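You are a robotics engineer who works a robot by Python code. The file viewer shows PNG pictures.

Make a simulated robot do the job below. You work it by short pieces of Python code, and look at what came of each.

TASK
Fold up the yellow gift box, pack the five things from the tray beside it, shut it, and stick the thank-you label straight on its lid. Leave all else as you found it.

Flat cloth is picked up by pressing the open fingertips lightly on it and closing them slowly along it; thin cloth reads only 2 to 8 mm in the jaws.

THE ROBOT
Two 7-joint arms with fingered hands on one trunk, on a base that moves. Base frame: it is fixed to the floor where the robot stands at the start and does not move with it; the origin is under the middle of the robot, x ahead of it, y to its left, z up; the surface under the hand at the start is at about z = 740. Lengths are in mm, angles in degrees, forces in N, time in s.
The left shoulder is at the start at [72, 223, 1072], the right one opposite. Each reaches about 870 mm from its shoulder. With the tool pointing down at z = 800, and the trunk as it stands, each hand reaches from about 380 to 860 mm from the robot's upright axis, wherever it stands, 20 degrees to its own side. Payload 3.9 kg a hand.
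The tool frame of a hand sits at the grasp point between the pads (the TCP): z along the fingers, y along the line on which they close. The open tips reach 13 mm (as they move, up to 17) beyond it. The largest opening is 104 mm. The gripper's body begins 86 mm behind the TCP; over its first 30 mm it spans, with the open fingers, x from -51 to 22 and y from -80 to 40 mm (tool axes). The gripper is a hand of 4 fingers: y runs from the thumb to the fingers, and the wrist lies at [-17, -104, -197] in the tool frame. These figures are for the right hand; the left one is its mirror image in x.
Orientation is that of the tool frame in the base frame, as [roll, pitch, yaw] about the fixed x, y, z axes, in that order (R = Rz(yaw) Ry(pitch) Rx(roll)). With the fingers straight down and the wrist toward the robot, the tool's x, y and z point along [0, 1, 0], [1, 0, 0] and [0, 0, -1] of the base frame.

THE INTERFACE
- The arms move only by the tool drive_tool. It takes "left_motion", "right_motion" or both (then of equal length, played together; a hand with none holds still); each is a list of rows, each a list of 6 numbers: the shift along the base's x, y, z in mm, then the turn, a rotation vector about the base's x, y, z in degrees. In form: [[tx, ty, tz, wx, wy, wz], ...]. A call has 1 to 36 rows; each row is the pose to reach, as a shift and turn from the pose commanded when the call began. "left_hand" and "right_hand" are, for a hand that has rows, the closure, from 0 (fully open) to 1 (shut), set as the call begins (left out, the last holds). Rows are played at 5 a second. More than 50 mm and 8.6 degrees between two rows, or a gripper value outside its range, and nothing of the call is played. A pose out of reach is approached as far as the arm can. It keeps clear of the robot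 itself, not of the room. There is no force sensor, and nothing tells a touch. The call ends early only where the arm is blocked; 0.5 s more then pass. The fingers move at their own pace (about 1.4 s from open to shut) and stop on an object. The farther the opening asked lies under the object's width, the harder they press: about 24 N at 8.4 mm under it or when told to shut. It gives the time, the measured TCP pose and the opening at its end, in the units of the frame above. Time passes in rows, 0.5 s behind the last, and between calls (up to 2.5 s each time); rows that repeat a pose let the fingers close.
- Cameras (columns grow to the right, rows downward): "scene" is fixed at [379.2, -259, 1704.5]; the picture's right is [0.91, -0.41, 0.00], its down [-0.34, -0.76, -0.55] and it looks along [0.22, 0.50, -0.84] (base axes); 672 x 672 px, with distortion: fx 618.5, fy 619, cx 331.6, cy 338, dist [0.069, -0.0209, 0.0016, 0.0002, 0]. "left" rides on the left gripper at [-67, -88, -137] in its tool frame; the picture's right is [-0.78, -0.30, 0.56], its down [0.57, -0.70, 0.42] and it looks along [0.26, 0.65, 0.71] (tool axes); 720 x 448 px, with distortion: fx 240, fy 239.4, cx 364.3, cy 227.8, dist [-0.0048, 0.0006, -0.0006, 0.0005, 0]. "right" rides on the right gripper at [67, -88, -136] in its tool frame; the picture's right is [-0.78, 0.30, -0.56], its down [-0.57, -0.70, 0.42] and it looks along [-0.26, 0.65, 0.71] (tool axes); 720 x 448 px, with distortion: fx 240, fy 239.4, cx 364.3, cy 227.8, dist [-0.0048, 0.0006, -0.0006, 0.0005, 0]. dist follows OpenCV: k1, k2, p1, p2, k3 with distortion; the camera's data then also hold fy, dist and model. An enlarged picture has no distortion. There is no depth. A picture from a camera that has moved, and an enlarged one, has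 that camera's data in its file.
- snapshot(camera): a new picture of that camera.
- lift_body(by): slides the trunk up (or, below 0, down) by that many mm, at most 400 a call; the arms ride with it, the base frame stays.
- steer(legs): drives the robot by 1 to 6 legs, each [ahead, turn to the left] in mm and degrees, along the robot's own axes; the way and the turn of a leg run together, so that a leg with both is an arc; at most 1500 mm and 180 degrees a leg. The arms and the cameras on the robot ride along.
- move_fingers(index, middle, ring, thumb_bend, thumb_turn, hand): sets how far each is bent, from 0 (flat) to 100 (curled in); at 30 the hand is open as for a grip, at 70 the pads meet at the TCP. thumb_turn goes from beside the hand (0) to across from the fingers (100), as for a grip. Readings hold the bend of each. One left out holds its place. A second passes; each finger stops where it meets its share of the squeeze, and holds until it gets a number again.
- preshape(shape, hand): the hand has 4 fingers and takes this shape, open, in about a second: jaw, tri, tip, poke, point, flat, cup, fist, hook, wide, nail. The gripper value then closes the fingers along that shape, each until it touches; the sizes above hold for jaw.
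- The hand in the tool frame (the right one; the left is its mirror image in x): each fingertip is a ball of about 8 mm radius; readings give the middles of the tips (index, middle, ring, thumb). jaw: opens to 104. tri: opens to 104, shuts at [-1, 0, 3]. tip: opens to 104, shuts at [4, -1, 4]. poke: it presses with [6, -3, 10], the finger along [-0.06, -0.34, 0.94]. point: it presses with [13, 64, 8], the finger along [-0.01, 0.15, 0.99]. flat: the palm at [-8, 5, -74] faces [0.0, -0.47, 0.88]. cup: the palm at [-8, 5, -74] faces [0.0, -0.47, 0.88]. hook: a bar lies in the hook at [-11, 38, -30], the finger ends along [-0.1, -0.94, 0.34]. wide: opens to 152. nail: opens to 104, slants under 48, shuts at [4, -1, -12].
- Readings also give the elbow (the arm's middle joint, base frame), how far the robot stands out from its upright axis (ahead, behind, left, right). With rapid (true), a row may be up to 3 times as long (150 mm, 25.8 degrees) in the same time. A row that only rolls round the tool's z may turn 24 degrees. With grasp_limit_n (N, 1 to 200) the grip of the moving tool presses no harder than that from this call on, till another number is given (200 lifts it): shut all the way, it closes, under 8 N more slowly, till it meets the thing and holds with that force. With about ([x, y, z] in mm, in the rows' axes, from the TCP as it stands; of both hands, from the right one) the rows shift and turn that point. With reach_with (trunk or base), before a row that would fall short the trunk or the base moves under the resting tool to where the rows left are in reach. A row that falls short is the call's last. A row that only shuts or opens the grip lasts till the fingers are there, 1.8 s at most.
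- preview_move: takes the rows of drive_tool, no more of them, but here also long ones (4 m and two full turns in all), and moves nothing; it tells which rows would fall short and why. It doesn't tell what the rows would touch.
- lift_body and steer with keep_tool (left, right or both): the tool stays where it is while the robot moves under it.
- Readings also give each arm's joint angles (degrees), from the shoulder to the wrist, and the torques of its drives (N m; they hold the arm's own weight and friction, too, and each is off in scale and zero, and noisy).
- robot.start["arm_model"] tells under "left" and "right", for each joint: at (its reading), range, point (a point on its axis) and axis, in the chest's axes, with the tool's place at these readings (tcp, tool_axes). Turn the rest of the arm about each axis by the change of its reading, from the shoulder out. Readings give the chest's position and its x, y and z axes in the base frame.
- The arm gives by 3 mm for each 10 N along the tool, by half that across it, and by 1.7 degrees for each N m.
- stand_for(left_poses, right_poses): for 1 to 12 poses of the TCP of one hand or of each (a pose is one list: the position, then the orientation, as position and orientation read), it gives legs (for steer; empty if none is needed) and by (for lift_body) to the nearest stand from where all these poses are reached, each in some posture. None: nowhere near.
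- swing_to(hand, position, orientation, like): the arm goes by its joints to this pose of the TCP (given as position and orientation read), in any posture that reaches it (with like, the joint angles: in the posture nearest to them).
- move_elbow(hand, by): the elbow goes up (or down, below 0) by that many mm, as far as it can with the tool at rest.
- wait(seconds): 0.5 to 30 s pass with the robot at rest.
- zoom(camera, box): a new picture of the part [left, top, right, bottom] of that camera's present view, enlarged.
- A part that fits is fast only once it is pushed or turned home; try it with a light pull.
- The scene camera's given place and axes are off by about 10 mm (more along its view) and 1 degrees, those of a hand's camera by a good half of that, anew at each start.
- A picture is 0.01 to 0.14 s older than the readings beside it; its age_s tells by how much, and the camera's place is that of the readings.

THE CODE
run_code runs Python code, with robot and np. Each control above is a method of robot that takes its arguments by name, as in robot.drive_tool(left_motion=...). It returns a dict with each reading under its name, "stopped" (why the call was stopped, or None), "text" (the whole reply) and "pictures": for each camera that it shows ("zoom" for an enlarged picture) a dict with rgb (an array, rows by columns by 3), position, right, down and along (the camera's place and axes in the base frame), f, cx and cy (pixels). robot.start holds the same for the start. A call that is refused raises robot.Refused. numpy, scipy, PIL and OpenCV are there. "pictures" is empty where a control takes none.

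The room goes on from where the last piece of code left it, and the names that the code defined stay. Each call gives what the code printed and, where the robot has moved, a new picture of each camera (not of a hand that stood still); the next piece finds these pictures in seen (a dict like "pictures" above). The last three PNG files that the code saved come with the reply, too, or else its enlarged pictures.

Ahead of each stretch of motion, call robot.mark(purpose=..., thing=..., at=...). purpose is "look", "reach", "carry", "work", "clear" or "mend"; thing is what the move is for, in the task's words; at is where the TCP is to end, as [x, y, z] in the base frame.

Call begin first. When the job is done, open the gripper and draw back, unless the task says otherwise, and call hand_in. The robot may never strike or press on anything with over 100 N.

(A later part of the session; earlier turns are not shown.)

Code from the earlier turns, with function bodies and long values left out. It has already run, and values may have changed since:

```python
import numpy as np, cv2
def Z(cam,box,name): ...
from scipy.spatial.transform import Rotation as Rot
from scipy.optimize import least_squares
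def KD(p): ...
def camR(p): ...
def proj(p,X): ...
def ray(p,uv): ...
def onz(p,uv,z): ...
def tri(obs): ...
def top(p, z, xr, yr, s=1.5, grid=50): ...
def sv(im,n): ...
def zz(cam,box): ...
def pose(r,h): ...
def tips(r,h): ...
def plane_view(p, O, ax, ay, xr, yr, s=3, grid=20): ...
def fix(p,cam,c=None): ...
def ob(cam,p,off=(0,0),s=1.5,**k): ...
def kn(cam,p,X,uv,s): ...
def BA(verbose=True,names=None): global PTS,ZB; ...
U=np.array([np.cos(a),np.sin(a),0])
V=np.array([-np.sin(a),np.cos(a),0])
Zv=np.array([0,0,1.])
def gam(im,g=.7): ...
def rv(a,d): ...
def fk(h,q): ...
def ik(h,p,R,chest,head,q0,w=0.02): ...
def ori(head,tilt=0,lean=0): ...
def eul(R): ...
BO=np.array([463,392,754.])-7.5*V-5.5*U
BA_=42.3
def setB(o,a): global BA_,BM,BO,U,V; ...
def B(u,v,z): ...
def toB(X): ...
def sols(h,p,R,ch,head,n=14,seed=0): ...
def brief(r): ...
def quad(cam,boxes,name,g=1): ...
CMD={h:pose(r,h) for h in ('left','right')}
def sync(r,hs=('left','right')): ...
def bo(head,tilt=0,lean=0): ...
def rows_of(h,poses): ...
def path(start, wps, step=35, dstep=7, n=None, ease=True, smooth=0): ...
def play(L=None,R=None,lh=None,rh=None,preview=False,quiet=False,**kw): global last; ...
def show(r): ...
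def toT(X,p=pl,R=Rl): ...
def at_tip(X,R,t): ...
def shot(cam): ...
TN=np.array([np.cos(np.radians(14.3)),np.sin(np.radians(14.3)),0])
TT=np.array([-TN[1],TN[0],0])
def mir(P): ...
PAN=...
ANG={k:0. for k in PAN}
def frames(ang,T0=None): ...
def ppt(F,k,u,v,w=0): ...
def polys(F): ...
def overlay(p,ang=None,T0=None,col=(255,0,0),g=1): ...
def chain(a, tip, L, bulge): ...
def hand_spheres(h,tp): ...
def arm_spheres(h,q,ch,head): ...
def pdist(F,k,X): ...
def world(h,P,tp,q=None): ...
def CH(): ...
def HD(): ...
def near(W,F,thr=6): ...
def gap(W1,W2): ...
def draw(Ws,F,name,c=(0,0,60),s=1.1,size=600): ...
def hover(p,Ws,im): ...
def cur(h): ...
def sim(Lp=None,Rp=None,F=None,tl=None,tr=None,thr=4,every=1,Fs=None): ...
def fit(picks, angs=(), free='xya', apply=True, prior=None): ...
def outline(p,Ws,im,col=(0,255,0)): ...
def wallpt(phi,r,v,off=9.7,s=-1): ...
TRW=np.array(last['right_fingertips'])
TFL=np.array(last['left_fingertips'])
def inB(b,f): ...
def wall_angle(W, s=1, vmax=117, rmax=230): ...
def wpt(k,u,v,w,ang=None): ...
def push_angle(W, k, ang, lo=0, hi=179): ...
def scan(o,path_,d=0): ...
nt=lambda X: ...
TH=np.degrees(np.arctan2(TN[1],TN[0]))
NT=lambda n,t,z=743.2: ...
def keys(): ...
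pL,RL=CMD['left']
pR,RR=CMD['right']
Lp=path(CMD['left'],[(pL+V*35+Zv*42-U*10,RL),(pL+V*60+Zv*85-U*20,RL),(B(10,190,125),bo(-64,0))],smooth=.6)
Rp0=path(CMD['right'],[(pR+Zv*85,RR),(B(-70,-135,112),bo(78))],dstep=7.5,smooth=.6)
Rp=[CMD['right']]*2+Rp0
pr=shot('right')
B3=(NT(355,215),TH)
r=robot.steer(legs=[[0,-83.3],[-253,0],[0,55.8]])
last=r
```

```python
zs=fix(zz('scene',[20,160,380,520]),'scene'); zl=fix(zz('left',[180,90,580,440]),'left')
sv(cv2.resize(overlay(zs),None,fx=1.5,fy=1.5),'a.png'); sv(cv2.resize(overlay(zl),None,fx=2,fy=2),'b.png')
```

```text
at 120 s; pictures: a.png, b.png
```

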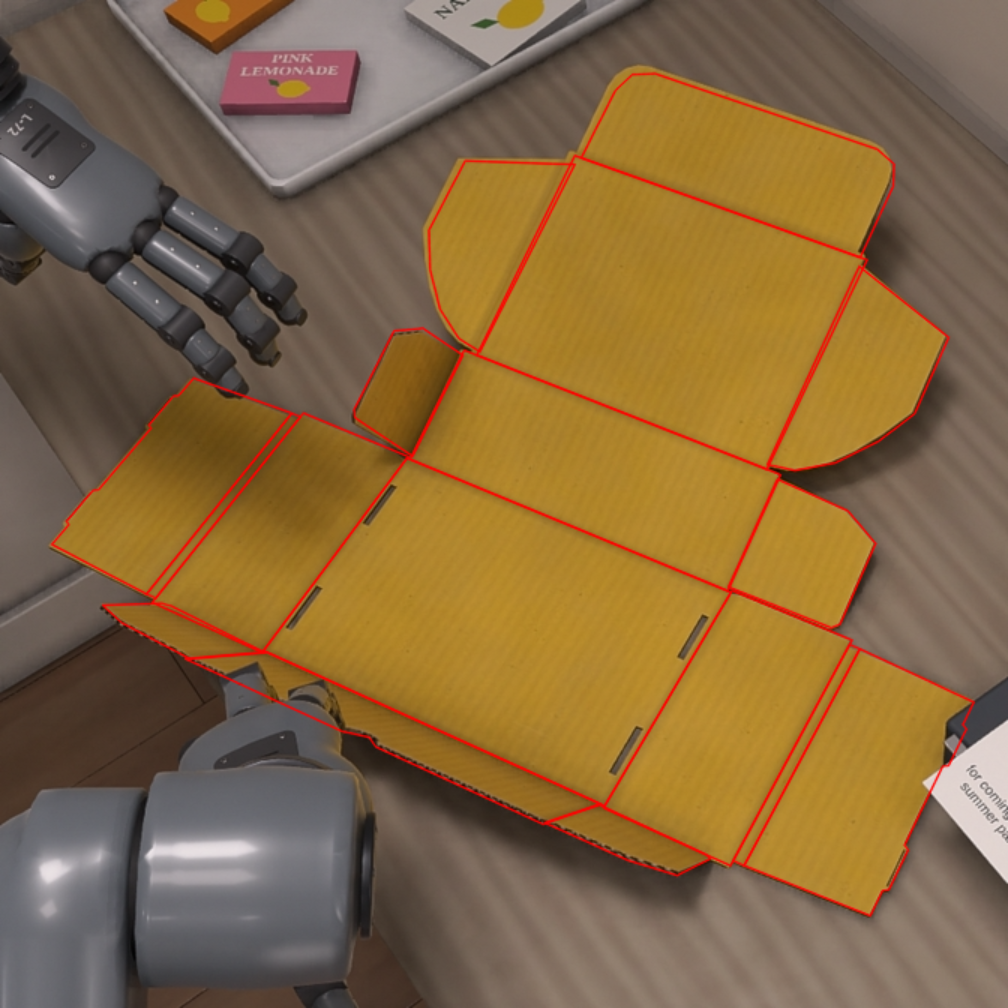

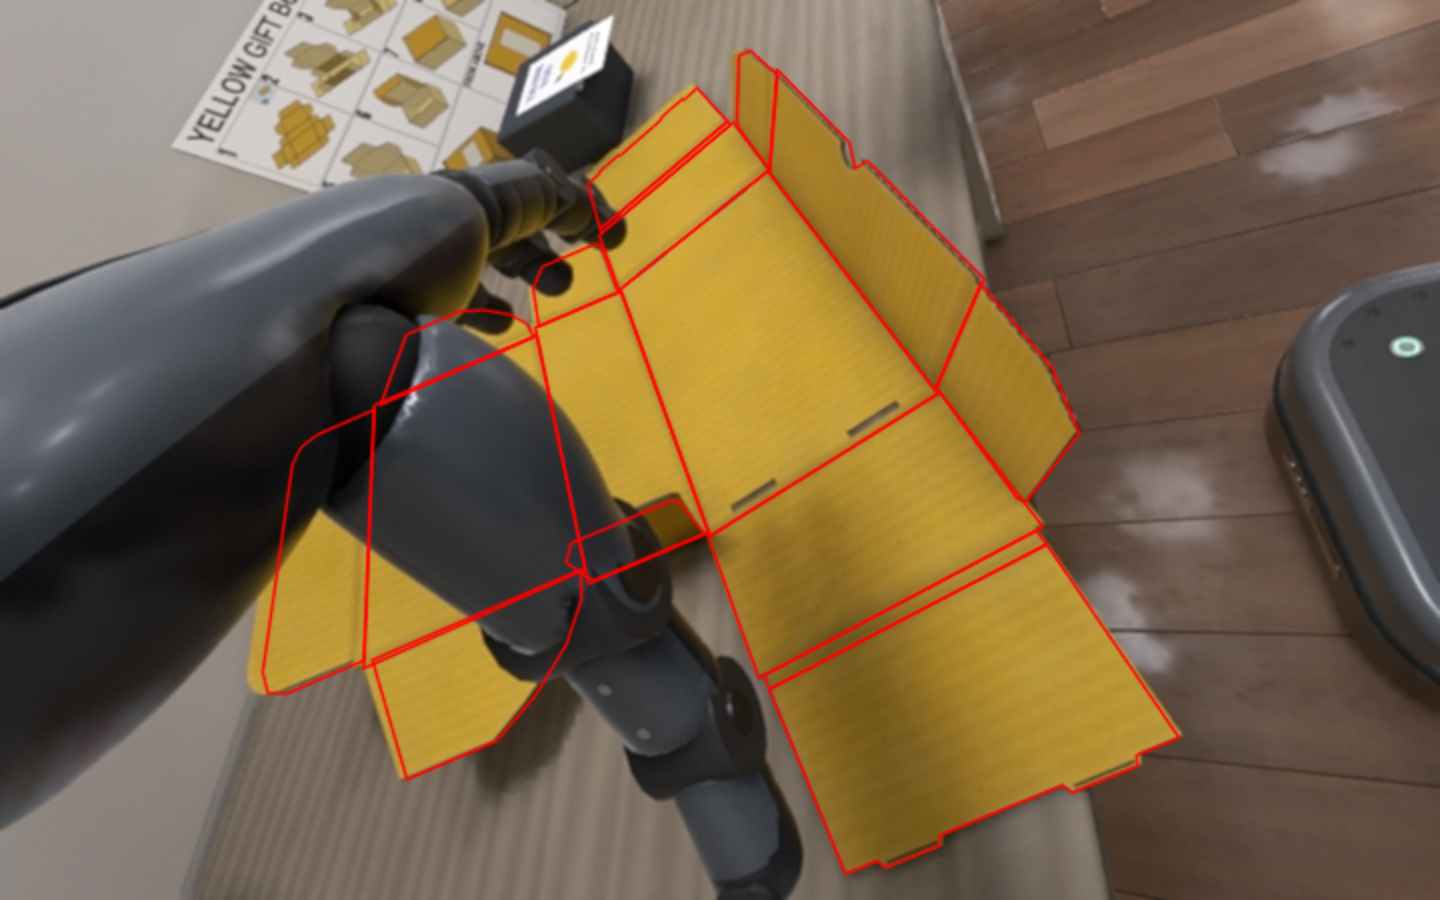

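```python
ANG['K']=22
TLW=np.array(last['left_fingertips'])
for ln in (-2.2,2.2):
    print(ln,np.round(toB(B(40,63,-11)+TLW@bo(-90,0,ln).T),1).tolist())
hold=lambda z=-11,u=37,v=60:(B(u,v,z),bo(-90,0,LN))
LN=2.2 if abs((TLW[0]-TLW[2])@bo(-90,0,2.2)[2])<abs((TLW[0]-TLW[2])@bo(-90,0,-2.2)[2]) else -2.2
print(LN)
Lp=path(CMD['left'],[(B(25,70,110),bo(-90,0,LN)),hold(40),hold(8)],smooth=.7)+[hold(-3),hold(-11)]
W=sim(Lp,None,tl=TLW,thr=7)
play(Lp,preview=True)
```

```text
-2.2 [[25.0, -20.0, 4.7], [52.1, -21.0, 2.1], [77.1, -20.9, 4.6], [40.9, 146.2, 2.8]]
2.2 [[23.8, -20.0, 3.5], [51.1, -21.0, 3.0], [75.8, -20.9, 7.4], [39.9, 146.2, 2.8]]
-2.2
0 gap (165.7, 'idxT', 'midM')  L {}
1 gap (158.9, 'idxT', 'midM')  L {}
2 gap (153.8, 'idxT', 'ringT')  L {}
3 gap (150.7, 'idxT', 'ringT')  L {}
4 gap (153.2, 'idxM', 'ringT')  L {}
5 gap (162.6, 'idxP', 'ringT')  L {}
6 gap (176.1, 'idxP', 'ringT')  L {}
7 gap (182.9, 'j6', 'midM')  L {'eLB/thM': 4.7}
8 gap (180.6, 'j6', 'midM')  L {'eLB/thB': 2.9, 'eLB/thM': 3.2}
9 gap (179.2, 'j6', 'midM')  L {'base/idxT': 5.0, 'base/midT': 2.4, 'base/ringT': 4.9, 'K/ringT': 5.8, 'eLB/thB': 3.6, 'eLB/thM': 4.7, 'sL/thT': 3.0, 'table/idxT': 7.0, 'table/midT': 4.4, 'table/ringT': 6.9, 'table/thT': 5.0}
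10 gap (178.5, 'j6', 'midM')  L {'base/idxT': -3.0, 'base/midT': -5.6, 'base/ringT': -3.1, 'K/ringT': -1.1, 'eLB/thB': 5.8, 'sL/thT': -5.0, 'table/idxT': -1.0, 'table/midT': -3.6, 'table/ringT': -1.1, 'table/thT': -3.0}
q {'left': array([ 36.5,  21.2, -32.3,  76. ,  58.8, -65.6, -34. ]), 'right': array([ 13.8,  45.7,  -7.3, 133.1,  77.6, -93.4, -24.4])}
every row is in reach
left fingertips at the last pose, as now bent (base frame): [[434.0, 318.0, 748.0], [454.0, 334.0, 745.0], [474.0, 351.0, 748.0], [337.0, 455.0, 746.0]]
at 120 s; pictures: scene
```

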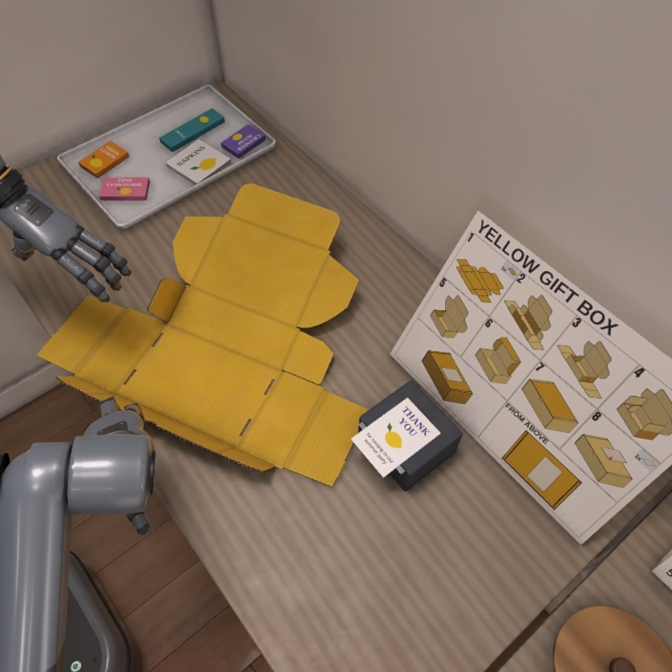

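```python
Lp[-1]=hold(-10.5)
robot.mark(purpose='reach',thing='yellow gift box',at=Lp[-1][0].round().tolist())
r=play(Lp)
b0=(BO.copy(),BA_)
mid=(B(-18,16,0),BA_-2)
Ld=path(CMD['left'],[inB(mid,lambda:hold(-10.5)),inB(B3,lambda:hold(-10.5))],step=16,dstep=3.2,smooth=.8)
print(len(Ld))
tz=toB(tips(r,'left'))[:,2]; ez=toB(pose(r,'left')[0])[2]+10.5
if r['stopped'] is None and ez>0.8:
    robot.mark(purpose='carry',thing='yellow gift box',at=Ld[-1][0].round().tolist())
    setB(*B3); r=play(Ld)
    zs=fix(zz('scene',[0,170,340,510]),'scene'); sv(cv2.resize(overlay(zs),None,fx=1.5,fy=1.5),'a.png')
```

```text
t=122.6 stopped=None base=[-190.6, 167.4, 15.5] chest=[-194.4, 167.9, 1142.5]
 left B[37.5 60.8 -6.9] w=151.8 bend=[13.0, 15.0, 12.0, 0.0, 96.0] q=[36, 22, -32, 77, 59, -65, -34] elbow=[-6.8, 525.4, 939.2]
 right B[-225.2  -63.   173. ] w=137.7 bend=[25.0, 23.0, 25.0, 0.0, 96.0] q=[14, 46, -8, 133, 78, -93, -24] elbow=[77.5, -195.4, 953.7]
   left err [0.5 0.8 3.6] [-0.3 -0.2  0.2] tips [[22.7, -22.1, 9.2], [48.7, -23.8, 7.5], [74.8, -22.9, 9.3], [38.1, 144.1, 6.4]]
   right err [-0.8  1.4  1.3] [-0.1 -0.   0. ] tips [[-194.2, -3.1, 171.4], [-171.5, -12.9, 177.5], [-155.5, -32.6, 171.4], [-277.3, -128.6, 192.1]]
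11
t=125.3 stopped=None base=[-190.6, 167.4, 15.5] chest=[-194.1, 168.2, 1142.4]
 left B[38.3 60.1 -6. ] w=151.8 bend=[13.0, 16.0, 12.0, 0.0, 95.0] q=[32, 27, -34, 88, 71, -77, -52] elbow=[-34.0, 547.8, 934.0]
 right B[ -60.1 -160.4  172.9] w=137.7 bend=[25.0, 23.0, 25.0, 0.0, 96.0] q=[14, 46, -8, 133, 78, -93, -24] elbow=[77.5, -195.4, 953.7]
   left err [1.3 0.1 4.5] [-0.8 -0.   0.5] tips [[24.1, -22.8, 10.8], [50.6, -22.8, 7.7], [76.2, -23.3, 10.8], [36.8, 146.1, 7.6]]
   right err [-1.   0.9  1.2] [-0.1 -0.1  0. ] tips [[-58.5, -92.9, 171.3], [-33.8, -91.8, 177.4], [-10.8, -102.5, 171.3], [-78.1, -242.2, 192.0]]
at 125 s; pictures: scene, left, a.png
```

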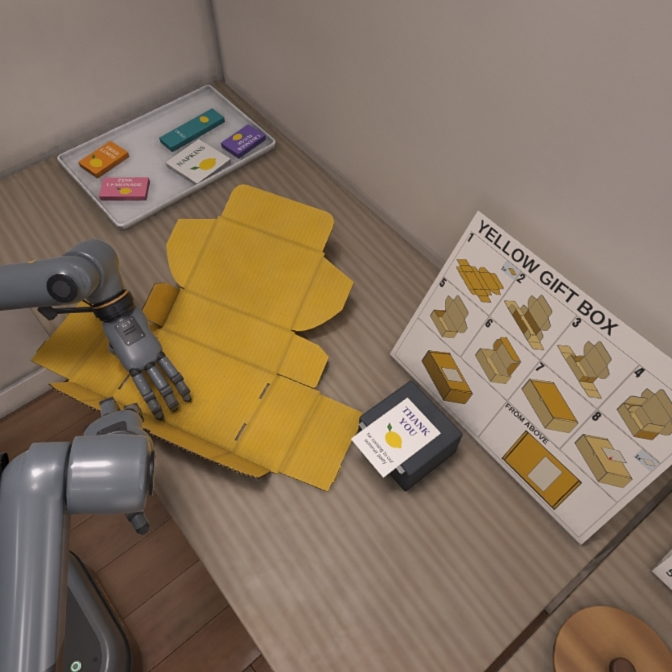

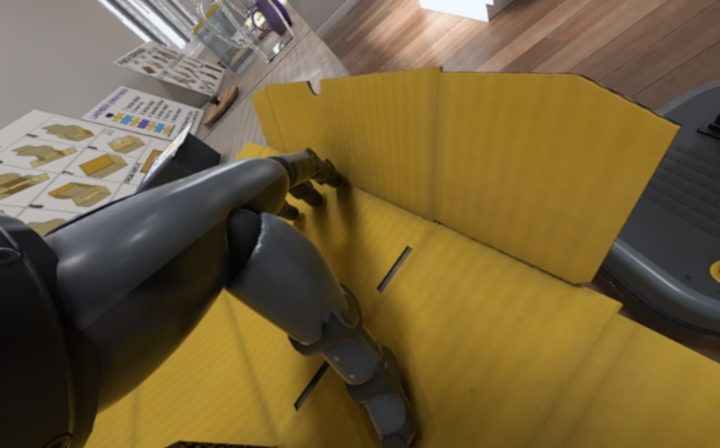

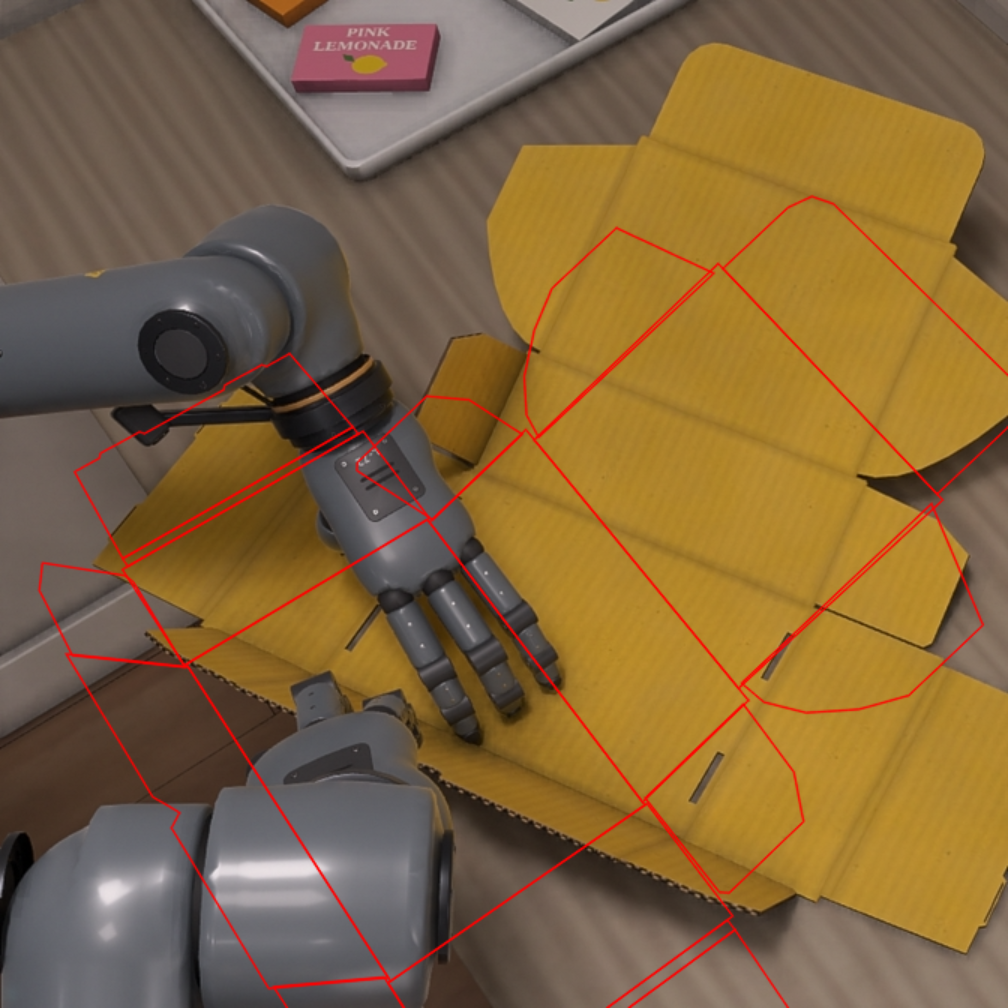

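```python
setB(b0[0]+b0[0]*0,b0[1]); setB(B(-8,10,0),BA_)
zs=fix(zz('scene',[20,160,380,520]),'scene'); sv(cv2.resize(overlay(zs),None,fx=2,fy=2,interpolation=cv2.INTER_CUBIC),'a.png')
sv(cv2.resize(zs['rgb'],None,fx=2,fy=2,interpolation=cv2.INTER_CUBIC),'b.png')
```

```text
at 125 s; pictures: a.png, b.png
```

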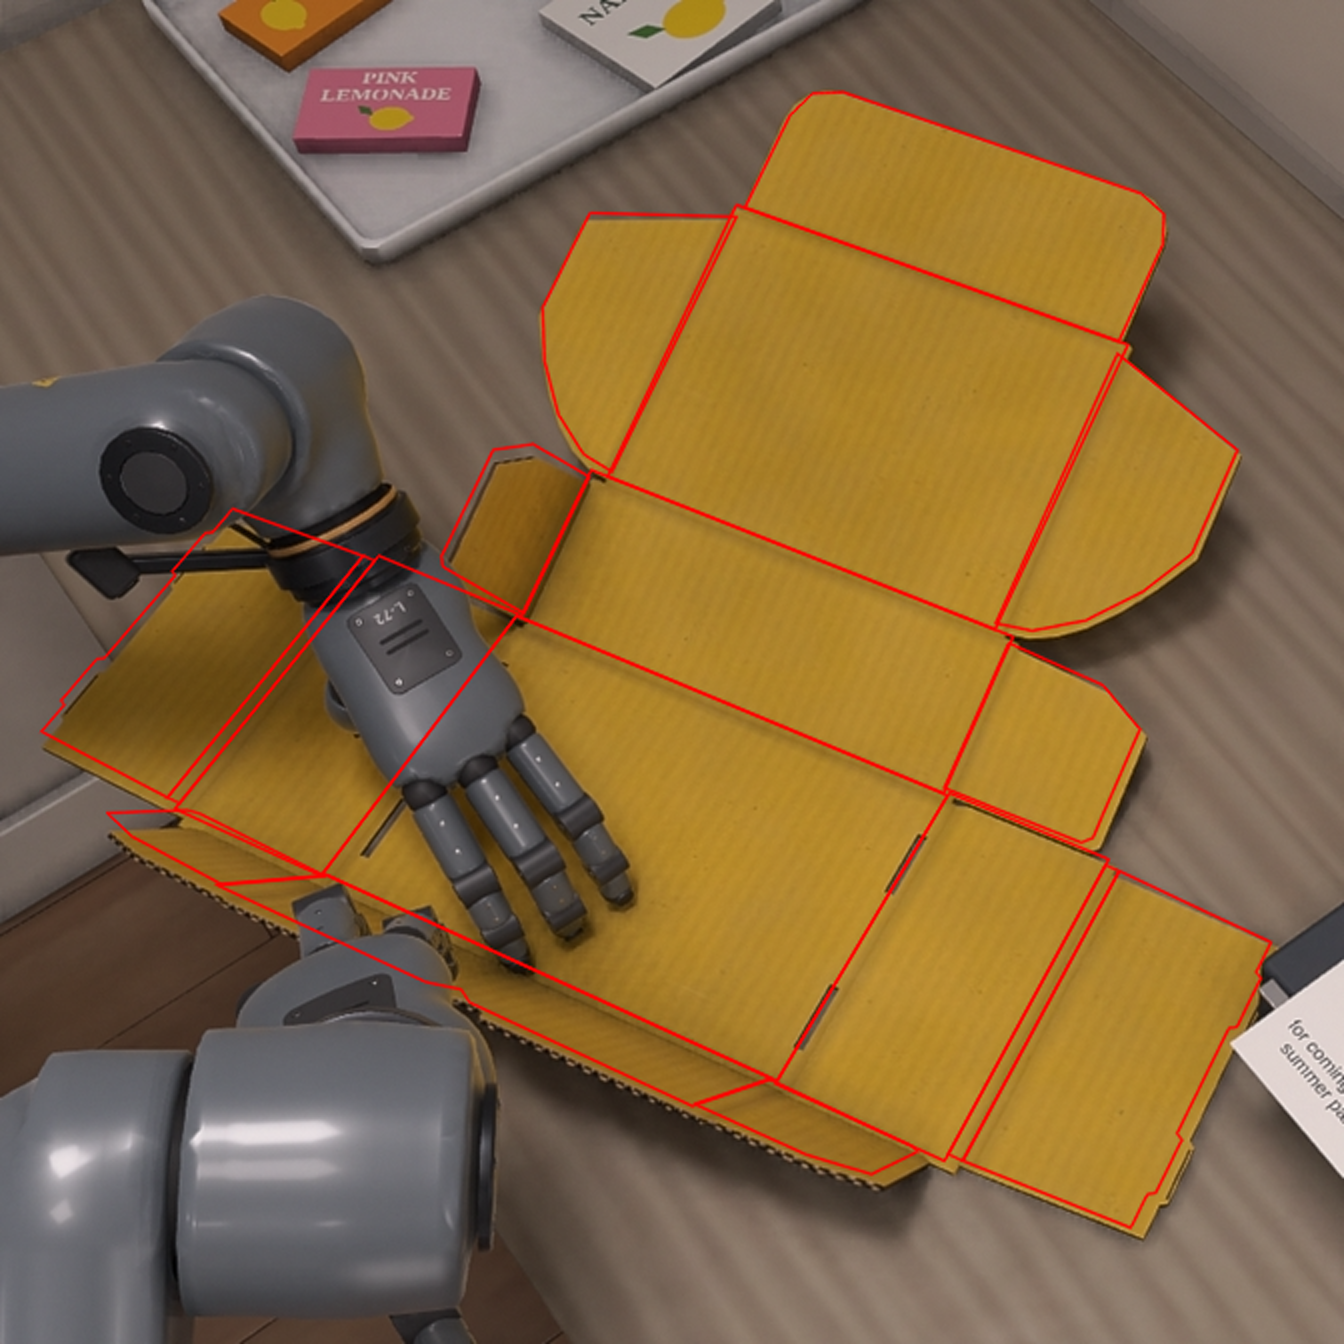

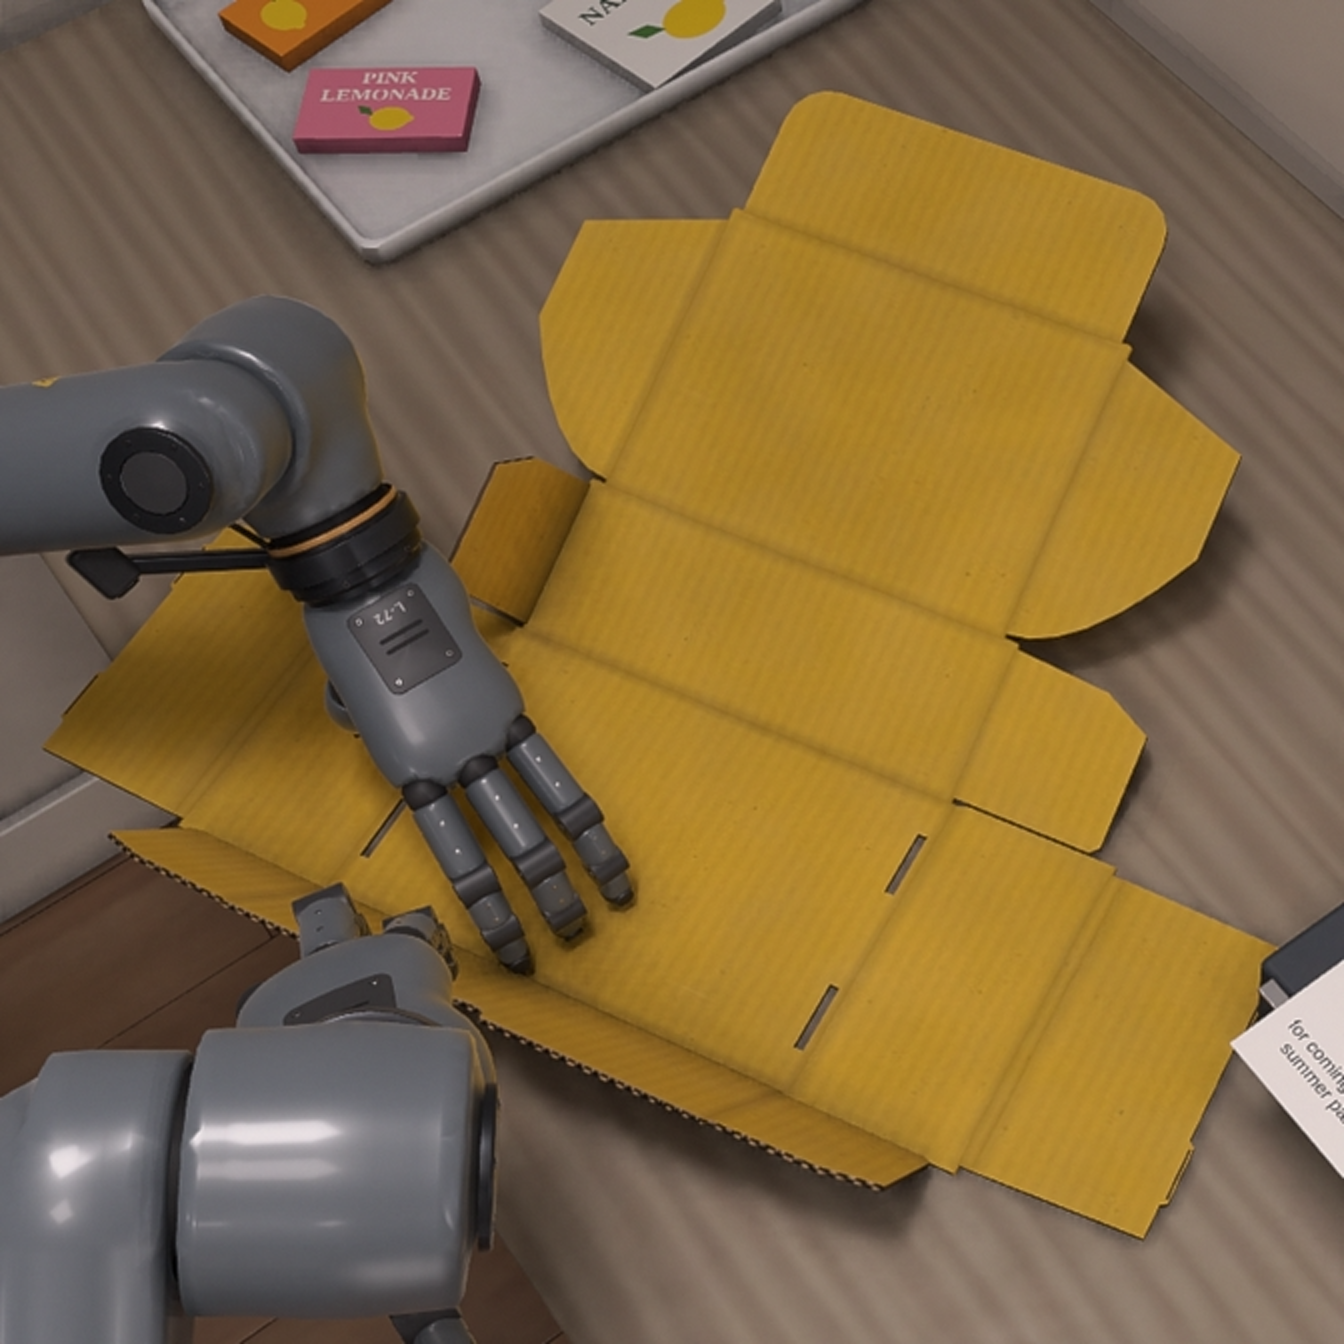

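```python
def PK(p,s,L): return [(p,k,u,v,(x+.5)/s-.5,(y+.5)/s-.5) for k,u,v,x,y in L]
fit(PK(zs,2,[('iR',-77+3.8,-287.5,1145,1239),('sR',-80.4,-203,957,1173),('sR',80.4,-203,1115,869),('iL',-73.2,287.5,44,750),('sR',80.4,-120,954,803),
 ('eLF',-141.5,192.2,109,835),('eRF',-154.3,-167.6,880,1188),('dR',283.3,-181.2,1241,456),('dL',283.3,181.2,584,220),('eRB',141.5,-192.2,1146,738),('eLB',141.5,192.2,496,462)]),angs=('F','K','eLB'))
print(nt(BO),BA_-TH); print(toB(tips(last,'left')))
```

```text
shift [-4.9 -6.8  0.   0.   0.   0.6] {'F': np.float64(53.5), 'K': np.float64(23.0), 'eLB': np.float64(82.7)} res mm [ 0.1  0.2  1.1  0.6  1.1  1.5 25.7  0.6  1.2  0.5  1.6]
(456, 207) 26.62452131658956
[[-75.9  21.1  10.8]
 [-52.2   9.2   7.7]
 [-29.4  -2.6  10.8]
 [ 11.2 166.4   7.6]]
at 125 s; pictures: none, as the robot has not moved
```

```python
IX=TLW[0]
Rr=ori(TH-84.7,0,4)
a0=at_tip(B(-72,18,11),ori(TH-90,0,0),IX)
a1=at_tip(B(-71,-98,10.5),ori(TH-87,0,4),IX)
X0=B(-74,-100,10.5); pts=[X0]; n_end=355-75.0
for k in range(400):
    hd=max(0,(BA_-TH)*(1-k/125.))-20
    pts.append(pts[-1]-TN*np.cos(np.radians(hd))-TT*np.sin(np.radians(hd)))
    if pts[-1]@TN<=n_end: break
print(len(pts),nt(pts[-1]))
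wp=[at_tip(x,Rr,IX) for x in pts[::20]+[pts[-1]]]
L1=path(CMD['left'],[a0,a1,wp[0]],step=32,smooth=.25); L2=path(L1[-1],wp[1:],step=15)
Lp=L1+L2; print(len(L1),len(L2))
W=sim(Lp[:len(L1)],None,tl=TLW,thr=3)
print(np.round([nt(x)+(x[2]-743.2,) for x in Lp[-1][0]+TLW@Lp[-1][1].T],1))
W=sim(L2,None,tl=TLW,thr=-99,every=3)
```

```text
161 (279, 111)
6 13
0 gap (144.0, 'midP', 'ringT')  L {'base/idxT': 2.5, 'base/midT': 1.0, 'sL/thT': 1.1}
1 gap (134.9, 'idxP', 'ringT')  L {'base/midT': 2.1, 'sL/thT': 2.1}
2 gap (123.9, 'palm', 'ringT')  L {'base/midT': 2.5, 'base/thT': 2.3}
3 gap (103.4, 'j6', 'midM')  L {'base/idxT': 2.9, 'base/midT': 2.9, 'base/thT': 2.4}
4 gap (87.9, 'j6', 'midM')  L {'base/idxT': 2.8, 'base/thT': 2.5}
5 gap (78.4, 'j6', 'midM')  L {'base/idxT': 2.8, 'base/thT': 2.5, 'F/idxT': 2.6}
q {'left': array([ 41.6,  13.7, -41. ,  74.7,  59.7, -66.1, -44.9]), 'right': array([ 14.1,  45.6,  -7.7, 132.9,  77.4, -93.3, -24.4])}
[[279.  111.   10.5]
 [306.  112.   10.9]
 [331.  115.   16. ]
 [280.  278.   10.3]]
0 gap (75.1, 'j6', 'midM')  L {}
3 gap (62.0, 'j6', 'midM')  L {}
6 gap (71.6, 'j6', 'midM')  L {}
9 gap (76.2, 'palm', 'idxT')  L {}
12 gap (81.6, 'palm', 'idxT')  L {}
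q {'left': array([ 17.2,  26. , -45.2, 113.8,  46.2, -70.2, -30.9]), 'right': array([ 14.1,  45.6,  -7.7, 132.9,  77.4, -93.3, -24.4])}
at 125 s; pictures: none, as the robot has not moved
```

```python
robot.mark(purpose='mend',thing='yellow gift box',at=Lp[-1][0].round().tolist())
setB(NT(355,213),TH)
r=play(Lp)
zs=fix(zz('scene',[0,190,340,530]),'scene'); sv(cv2.resize(overlay(zs),None,fx=2,fy=2,interpolation=cv2.INTER_CUBIC),'a.png')
```

```text
t=129.6 stopped=None base=[-190.6, 167.4, 15.5] chest=[-194.0, 169.0, 1141.0]
 left B[-67.  -18.   -3.6] w=151.0 bend=[13.0, 16.0, 12.0, 0.0, 96.0] q=[18, 27, -46, 114, 46, -70, -30] elbow=[-107.7, 534.3, 892.8]
 right B[ -59.5 -158.3  172.2] w=137.7 bend=[25.0, 23.0, 25.0, 0.0, 96.0] q=[14, 46, -8, 133, 78, -93, -24] elbow=[77.5, -195.4, 953.7]
   left err [ 0.  -0.1 -0.1] [-0.1  0.1  0.1] tips [[-75.1, -101.8, 9.6], [-49.1, -100.9, 10.8], [-24.0, -98.2, 16.0], [-75.2, 65.8, 10.4]]
   right err [-0.5  0.9  0.5] [ 0.   0.1 -0.2] tips [[-57.8, -90.8, 170.7], [-33.0, -89.8, 176.7], [-10.1, -100.6, 170.6], [-77.7, -240.1, 191.2]]
at 130 s; pictures: scene, left, a.png
```

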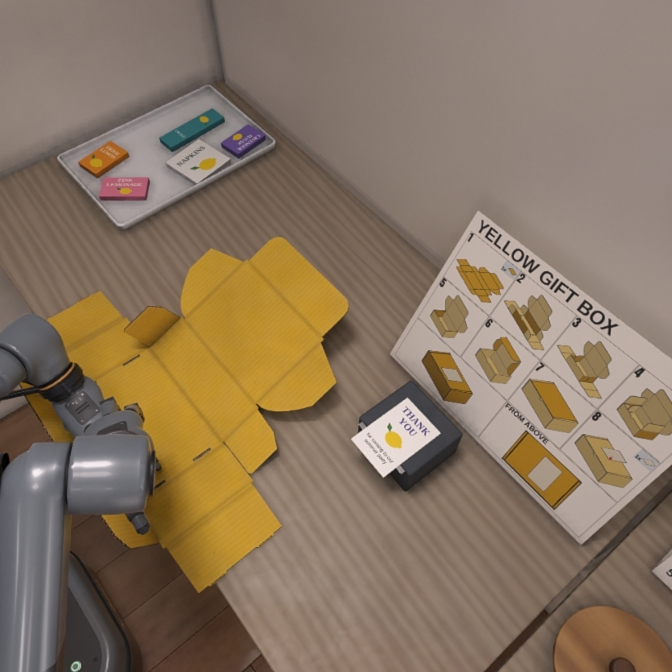

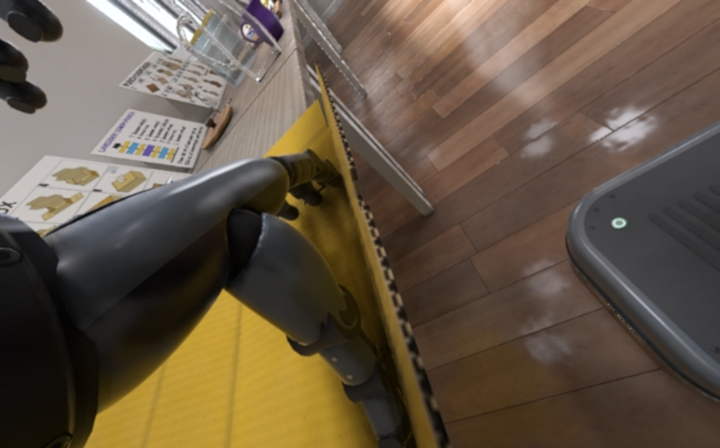

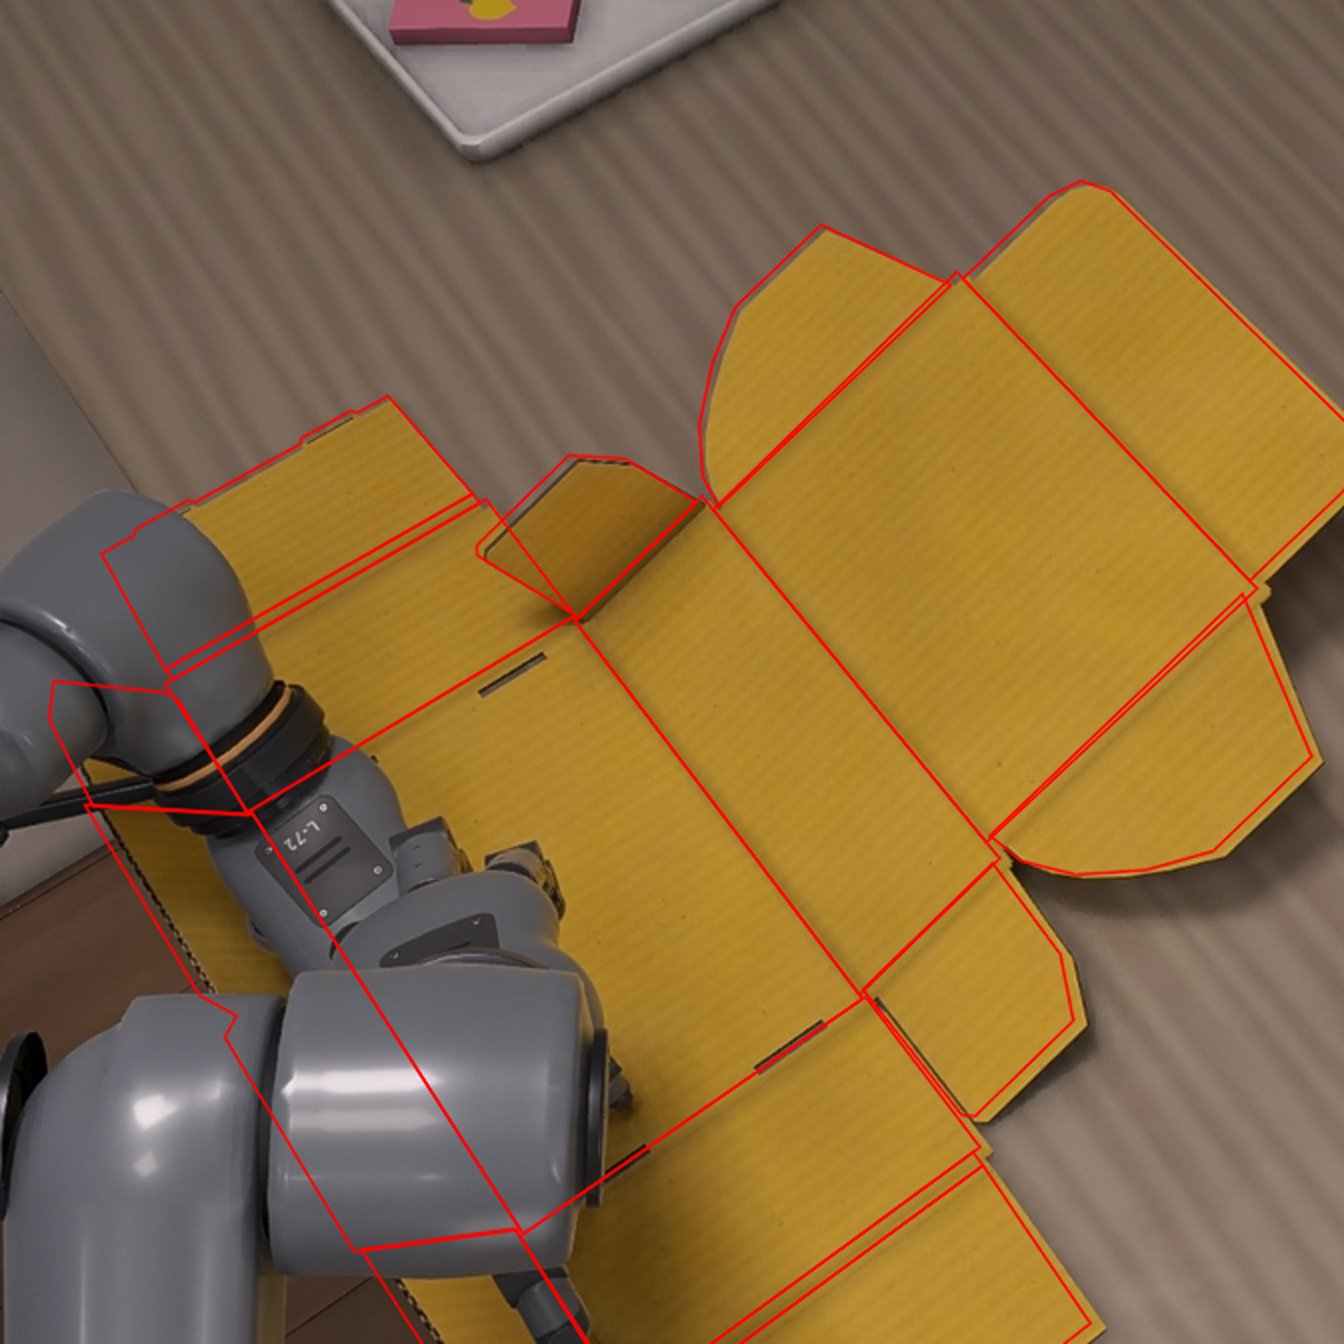

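```python
from scipy.ndimage import map_coordinates, gaussian_filter
def yel(im):
    f=im.astype(np.float32); return gaussian_filter((0.5*(f[...,0]+f[...,1])-f[...,2])/(f.sum(2)/3+25),0.7)
def epicks(p,rad=7,pan=None,T0=None,ang=None):
    Y=yel(p['rgb']);F=frames(ANG if ang is None else ang,T0);H,Wd=Y.shape;out=[]
    for k in (pan or PAN):
        P=np.array(PAN[k][3],float);c=P.mean(0)
        for a,b in zip(P,np.roll(P,-1,0)):
            L=np.linalg.norm(b-a)
            if L<12: continue
            for s in np.linspace(.15,.85,max(2,int(L/14))):
                x=a+(b-a)*s;e=(b-a)/L;nn=np.array([-e[1],e[0]]);nn*=np.sign(nn@(x-c))
                uv=proj(p,np.array([ppt(F,k,*x,-1),ppt(F,k,*(x+e),-1),ppt(F,k,*(x+nn),-1)]))
                if not np.isfinite(uv).all() or not(rad+4<uv[0,0]<Wd-rad-4 and rad+4<uv[0,1]<H-rad-4): continue
                t=uv[1]-uv[0];t/=np.linalg.norm(t);n=np.array([-t[1],t[0]]);n*=np.sign(n@(uv[2]-uv[0]))
                d=np.arange(-rad-3,rad+3.1,.5);q=uv[0]+d[:,None]*n;y=map_coordinates(Y,[q[:,1],q[:,0]],order=1)
                if y[:4].min()<.6 or y[-4:].max()>.45: continue
                m=(y[:4].mean()+y[-4:].mean())/2;i=np.argmax(y<m);dd=d[i-1]+.5*(y[i-1]-m)/(y[i-1]-y[i])
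                out.append((p,k,x[0],x[1],uv[0]+dd*n,n))
    return out
def efit(ps,angs=(),free='xya',rads=(8,5,4),pan=None):
    for rad in rads:
        pk=sum([epicks(p,rad,pan) for p in ps],[])
        x0=np.r_[np.zeros(6),[ANG[a] for a in angs]];mask=np.array([c in free for c in 'xyzrpa']+[True]*len(angs))
        def mk(y):
            x=x0.copy();x[mask]=y;A=dict(ANG);A.update(zip(angs,x[6:]))
            return A,(BM@Rot.from_rotvec(np.radians(x[3:6])).as_matrix(),B(*x[:3])),x
        def res(y):
            A,T,x=mk(y);F=frames(A,T);r=[]
            for p,k,u,v,uv,n in pk:
                X=ppt(F,k,u,v,-1);r.append((proj(p,X)[0]-uv)@n*np.dot(X-p['position'],p['along'])/p['f'])
            return np.r_[r,0.03*(y-x0[mask])]
        s=least_squares(res,x0[mask],loss='soft_l1',f_scale=1);A,T,x=mk(s.x)
        ANG.update(A);setB(B(x[0],x[1],0),BA_+x[5])
    cnt={};[cnt.__setitem__(a[1],cnt.get(a[1],0)+1) for a in pk]
    print('n,t',np.round([BO@TN,BO@TT],1),'head',round(BA_-TH,1),'zrp',x[2:5].round(1),{a:round(float(ANG[a]),1) for a in angs},'med res %.2f'%np.median(np.abs(s.fun[:len(pk)])),cnt)
def look(box=(0,190,400,590),name='a.png',s=1.8,ov=True):
    z=fix(zz('scene',box),'scene'); sv(cv2.resize(overlay(z) if ov else z['rgb'],None,fx=s,fy=s,interpolation=cv2.INTER_CUBIC),name); return z
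setB(B(3,-4,0),BA_)
zs=fix(zz('scene',[0,200,400,600]),'scene')
efit([zs],angs=('F','K','lid'))
zs=look()
```

```text
n,t [357.2 207.2] head 0.3 zrp [0. 0. 0.] {'F': 57.8, 'K': 23.4, 'lid': -1.4} med res 0.61 {'F': 10, 'tuck': 26, 'eRF': 7, 'eLB': 7, 'eRB': 8, 'dL': 15, 'dR': 14, 'sL': 1, 'iL': 12, 'sR': 9, 'iR': 21}
at 130 s; pictures: a.png
```

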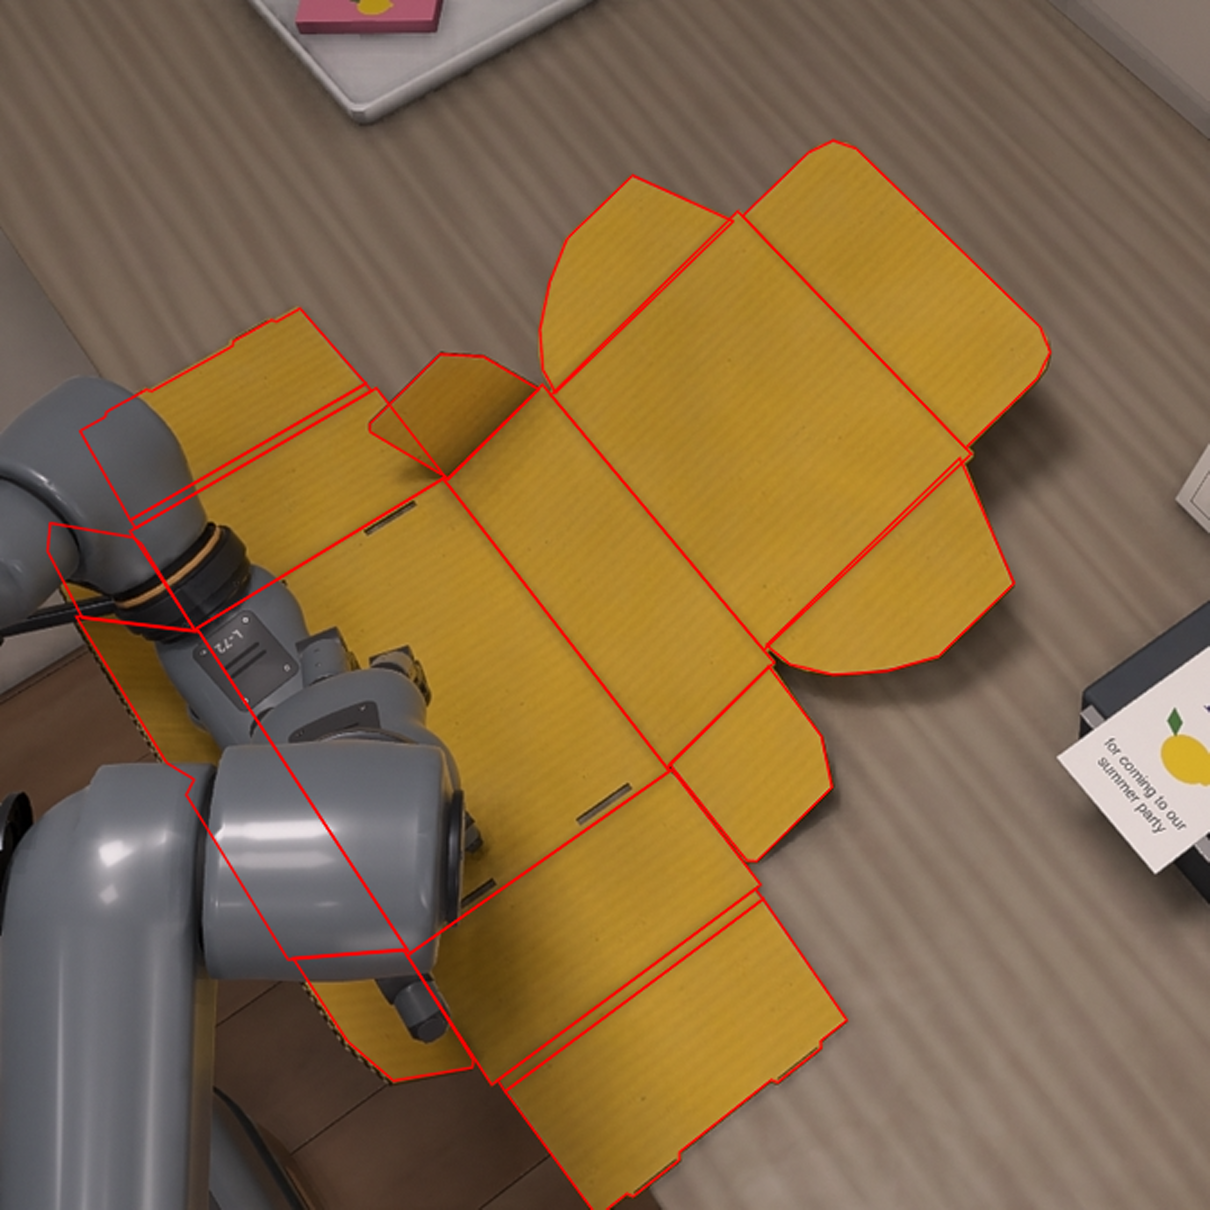

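```python
sync(last,['right'])
RI,RMi,RG,RT=TRW
Lp=path(CMD['left'],[(B(-40,5,14),bo(-87,0,2)),hold(12,35,60),hold(2,36,60)],smooth=.5)+[hold(-6,36,60),hold(-11,36,60)]
R90=bo(90)
rp=lambda u,v,z,R=None,t=None: at_tip(B(u,v,z),R90 if R is None else R,RG if t is None else t)
Ra=path(CMD['right'],[rp(-120,-75,135,bo(82)),rp(-146,-62,85,bo(84)),rp(-142,-62,48,bo(84))],smooth=.7,n=len(Lp)+1)
arc=[at_tip(wallpt(a,np.interp(a,[90,130,174],[47,58,62]),-62),R90,RG) for a in (92,105,120,135,150,162,170,174)]
Rb=path(Ra[-1],arc,step=15)
Rc=path(Rb[-1],[at_tip(wallpt(a,60,-62,12),R90,RG) for a in (160,140,120,100)]+[rp(-103,-75,48),rp(-104,-150,34),rp(-102,-181,28)],step=30,smooth=.4)
print(len(Lp),len(Ra),len(Rb),len(Rc))
W=sim(Lp,Ra,tl=TLW,tr=TRW,thr=5)
c0=dict(CMD); CMD['left']=Lp[-1]
for P in Rb[::2]+[Rb[-1]]:
    Wr=world('right',P,TRW); a=wall_angle(Wr,-1,200,82); A={**ANG,'F':a[0]}
    print(a,near(Wr,frames(A),4),near(W['left'],frames(A),6).keys(),gap(W['left'],Wr))
CMD.update(c0)
play(Lp,Ra+Rb,preview=True)
```

```text
8 9 12 9
0 gap (75.6, 'palm', 'idxT')  L {} R {}
1 gap (72.2, 'palm', 'midT')  L {} R {}
2 gap (88.4, 'idxP', 'ringT')  L {} R {}
3 gap (119.5, 'idxP', 'ringT')  L {} right IKerr 13 R {}
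4 gap (150.0, 'idxP', 'ringT')  L {} right IKerr 23 R {}
5 gap (161.5, 'idxP', 'ringT')  L {'eLB/thB': 1.6, 'eLB/thM': 2.6} right IKerr 23 R {}
6 gap (162.8, 'idxM', 'ringT')  L {'base/idxT': 2.0, 'base/midT': -0.6, 'base/ringT': 1.9, 'K/ringT': 3.5, 'eLB/thB': 3.3, 'eLB/thM': 4.9, 'sL/thT': -0.0, 'table/idxT': 4.0, 'table/midT': 1.4, 'table/ringT': 3.9, 'table/thT': 2.0} right IKerr 13 R {}
7 gap (158.8, 'idxM', 'ringT')  L {'base/idxT': -3.0, 'base/midT': -5.6, 'base/ringT': -3.1, 'K/ringT': -0.4, 'eLB/thB': 4.9, 'sL/thT': -5.0, 'table/idxT': -1.0, 'table/midT': -3.6, 'table/ringT': -1.1, 'table/thT': -3.0} R {}
8 gap (155.4, 'idxM', 'ringT')  L {'base/idxT': -3.0, 'base/midT': -5.6, 'base/ringT': -3.1, 'K/ringT': -0.4, 'eLB/thB': 4.9, 'sL/thT': -5.0, 'table/idxT': -1.0, 'table/midT': -3.6, 'table/ringT': -1.1, 'table/thT': -3.0} R {}
q {'left': array([ 32.3,  26. , -35.5,  87.7,  69.9, -76.2, -51.5]), 'right': array([ -21.5,   -1.8,   -8.8,  140.4,   35.4, -110.2,  -66.4])}
(np.float64(50.1), 'ringT', 79, -63) {'F/ringM': -3.4, 'F/ringT': -3.6} dict_keys(['base/idxT', 'base/midT', 'base/ringT', 'K/ringT', 'eLB/thB', 'sL/thT', 'table/idxT', 'table/midT', 'table/ringT', 'table/thT']) (150.6, 'idxM', 'ringT')
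(np.float64(70.7), 'ringM', 78, -67) {'F/ringM': -1.4, 'F/ringT': 1.4} dict_keys(['base/idxT', 'base/midT', 'base/ringT', 'K/ringT', 'eLB/thB', 'sL/thT', 'table/idxT', 'table/midT', 'table/ringT', 'table/thT']) (129.4, 'idxM', 'ringT')
(np.float64(90.2), 'ringM', 66, -65) {'F/ringP': 2.7, 'F/ringM': 0.0, 'F/ringT': 0.0} dict_keys(['base/idxT', 'base/midT', 'base/ringT', 'K/ringT', 'eLB/thB', 'sL/thT', 'table/idxT', 'table/midT', 'table/ringT', 'table/thT']) (106.5, 'idxM', 'ringT')
(np.float64(118.0), 'ringT', 55, -62) {'F/ringT': 0.0} dict_keys(['base/idxT', 'base/midT', 'base/ringT', 'K/ringT', 'eLB/thB', 'sL/thT', 'table/idxT', 'table/midT', 'table/ringT', 'table/thT']) (83.5, 'idxM', 'ringT')
(np.float64(145.1), 'ringT', 60, -62) {'F/ringT': -0.0} dict_keys(['base/idxT', 'base/midT', 'base/ringT', 'K/ringT', 'eLB/thB', 'sL/thT', 'table/idxT', 'table/midT', 'table/ringT', 'table/thT']) (59.3, 'idxM', 'ringT')
(np.float64(168.8), 'ringT', 62, -62) {'F/midT': 3.9, 'F/ringT': -0.0} dict_keys(['base/idxT', 'base/midT', 'base/ringT', 'K/ringT', 'eLB/thB', 'sL/thT', 'table/idxT', 'table/midT', 'table/ringT', 'table/thT']) (43.7, 'idxT', 'ringT')
(np.float64(174.0), 'ringT', 63, -62) {'F/idxT': 3.0, 'F/midT': 1.7, 'F/ringT': -0.0} dict_keys(['base/idxT', 'base/midT', 'base/ringT', 'K/ringT', 'eLB/thB', 'sL/thT', 'table/idxT', 'table/midT', 'table/ringT', 'table/thT']) (41.2, 'idxT', 'ringT')
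right hand would fall short: row 4, 5, 6, 7 (row 4: joint 4, 6 at its end (1 is at the shoulder); short by 7.0 mm and 0.0 degrees; another posture of the arm reaches the last pose; with reach_with the robot looks for a place from which the rows are in reach)
left fingertips at the last pose, as now bent (base frame): [[321.0, 273.0, 747.0], [346.0, 279.0, 745.0], [371.0, 285.0, 748.0], [293.0, 439.0, 746.0]]
right fingertips at the last pose, as now bent (base frame): [[249.0, 198.0, 745.0], [270.0, 210.0, 752.0], [296.0, 210.0, 746.0], [300.0, 55.0, 759.0]]
at 130 s; pictures: scene
```

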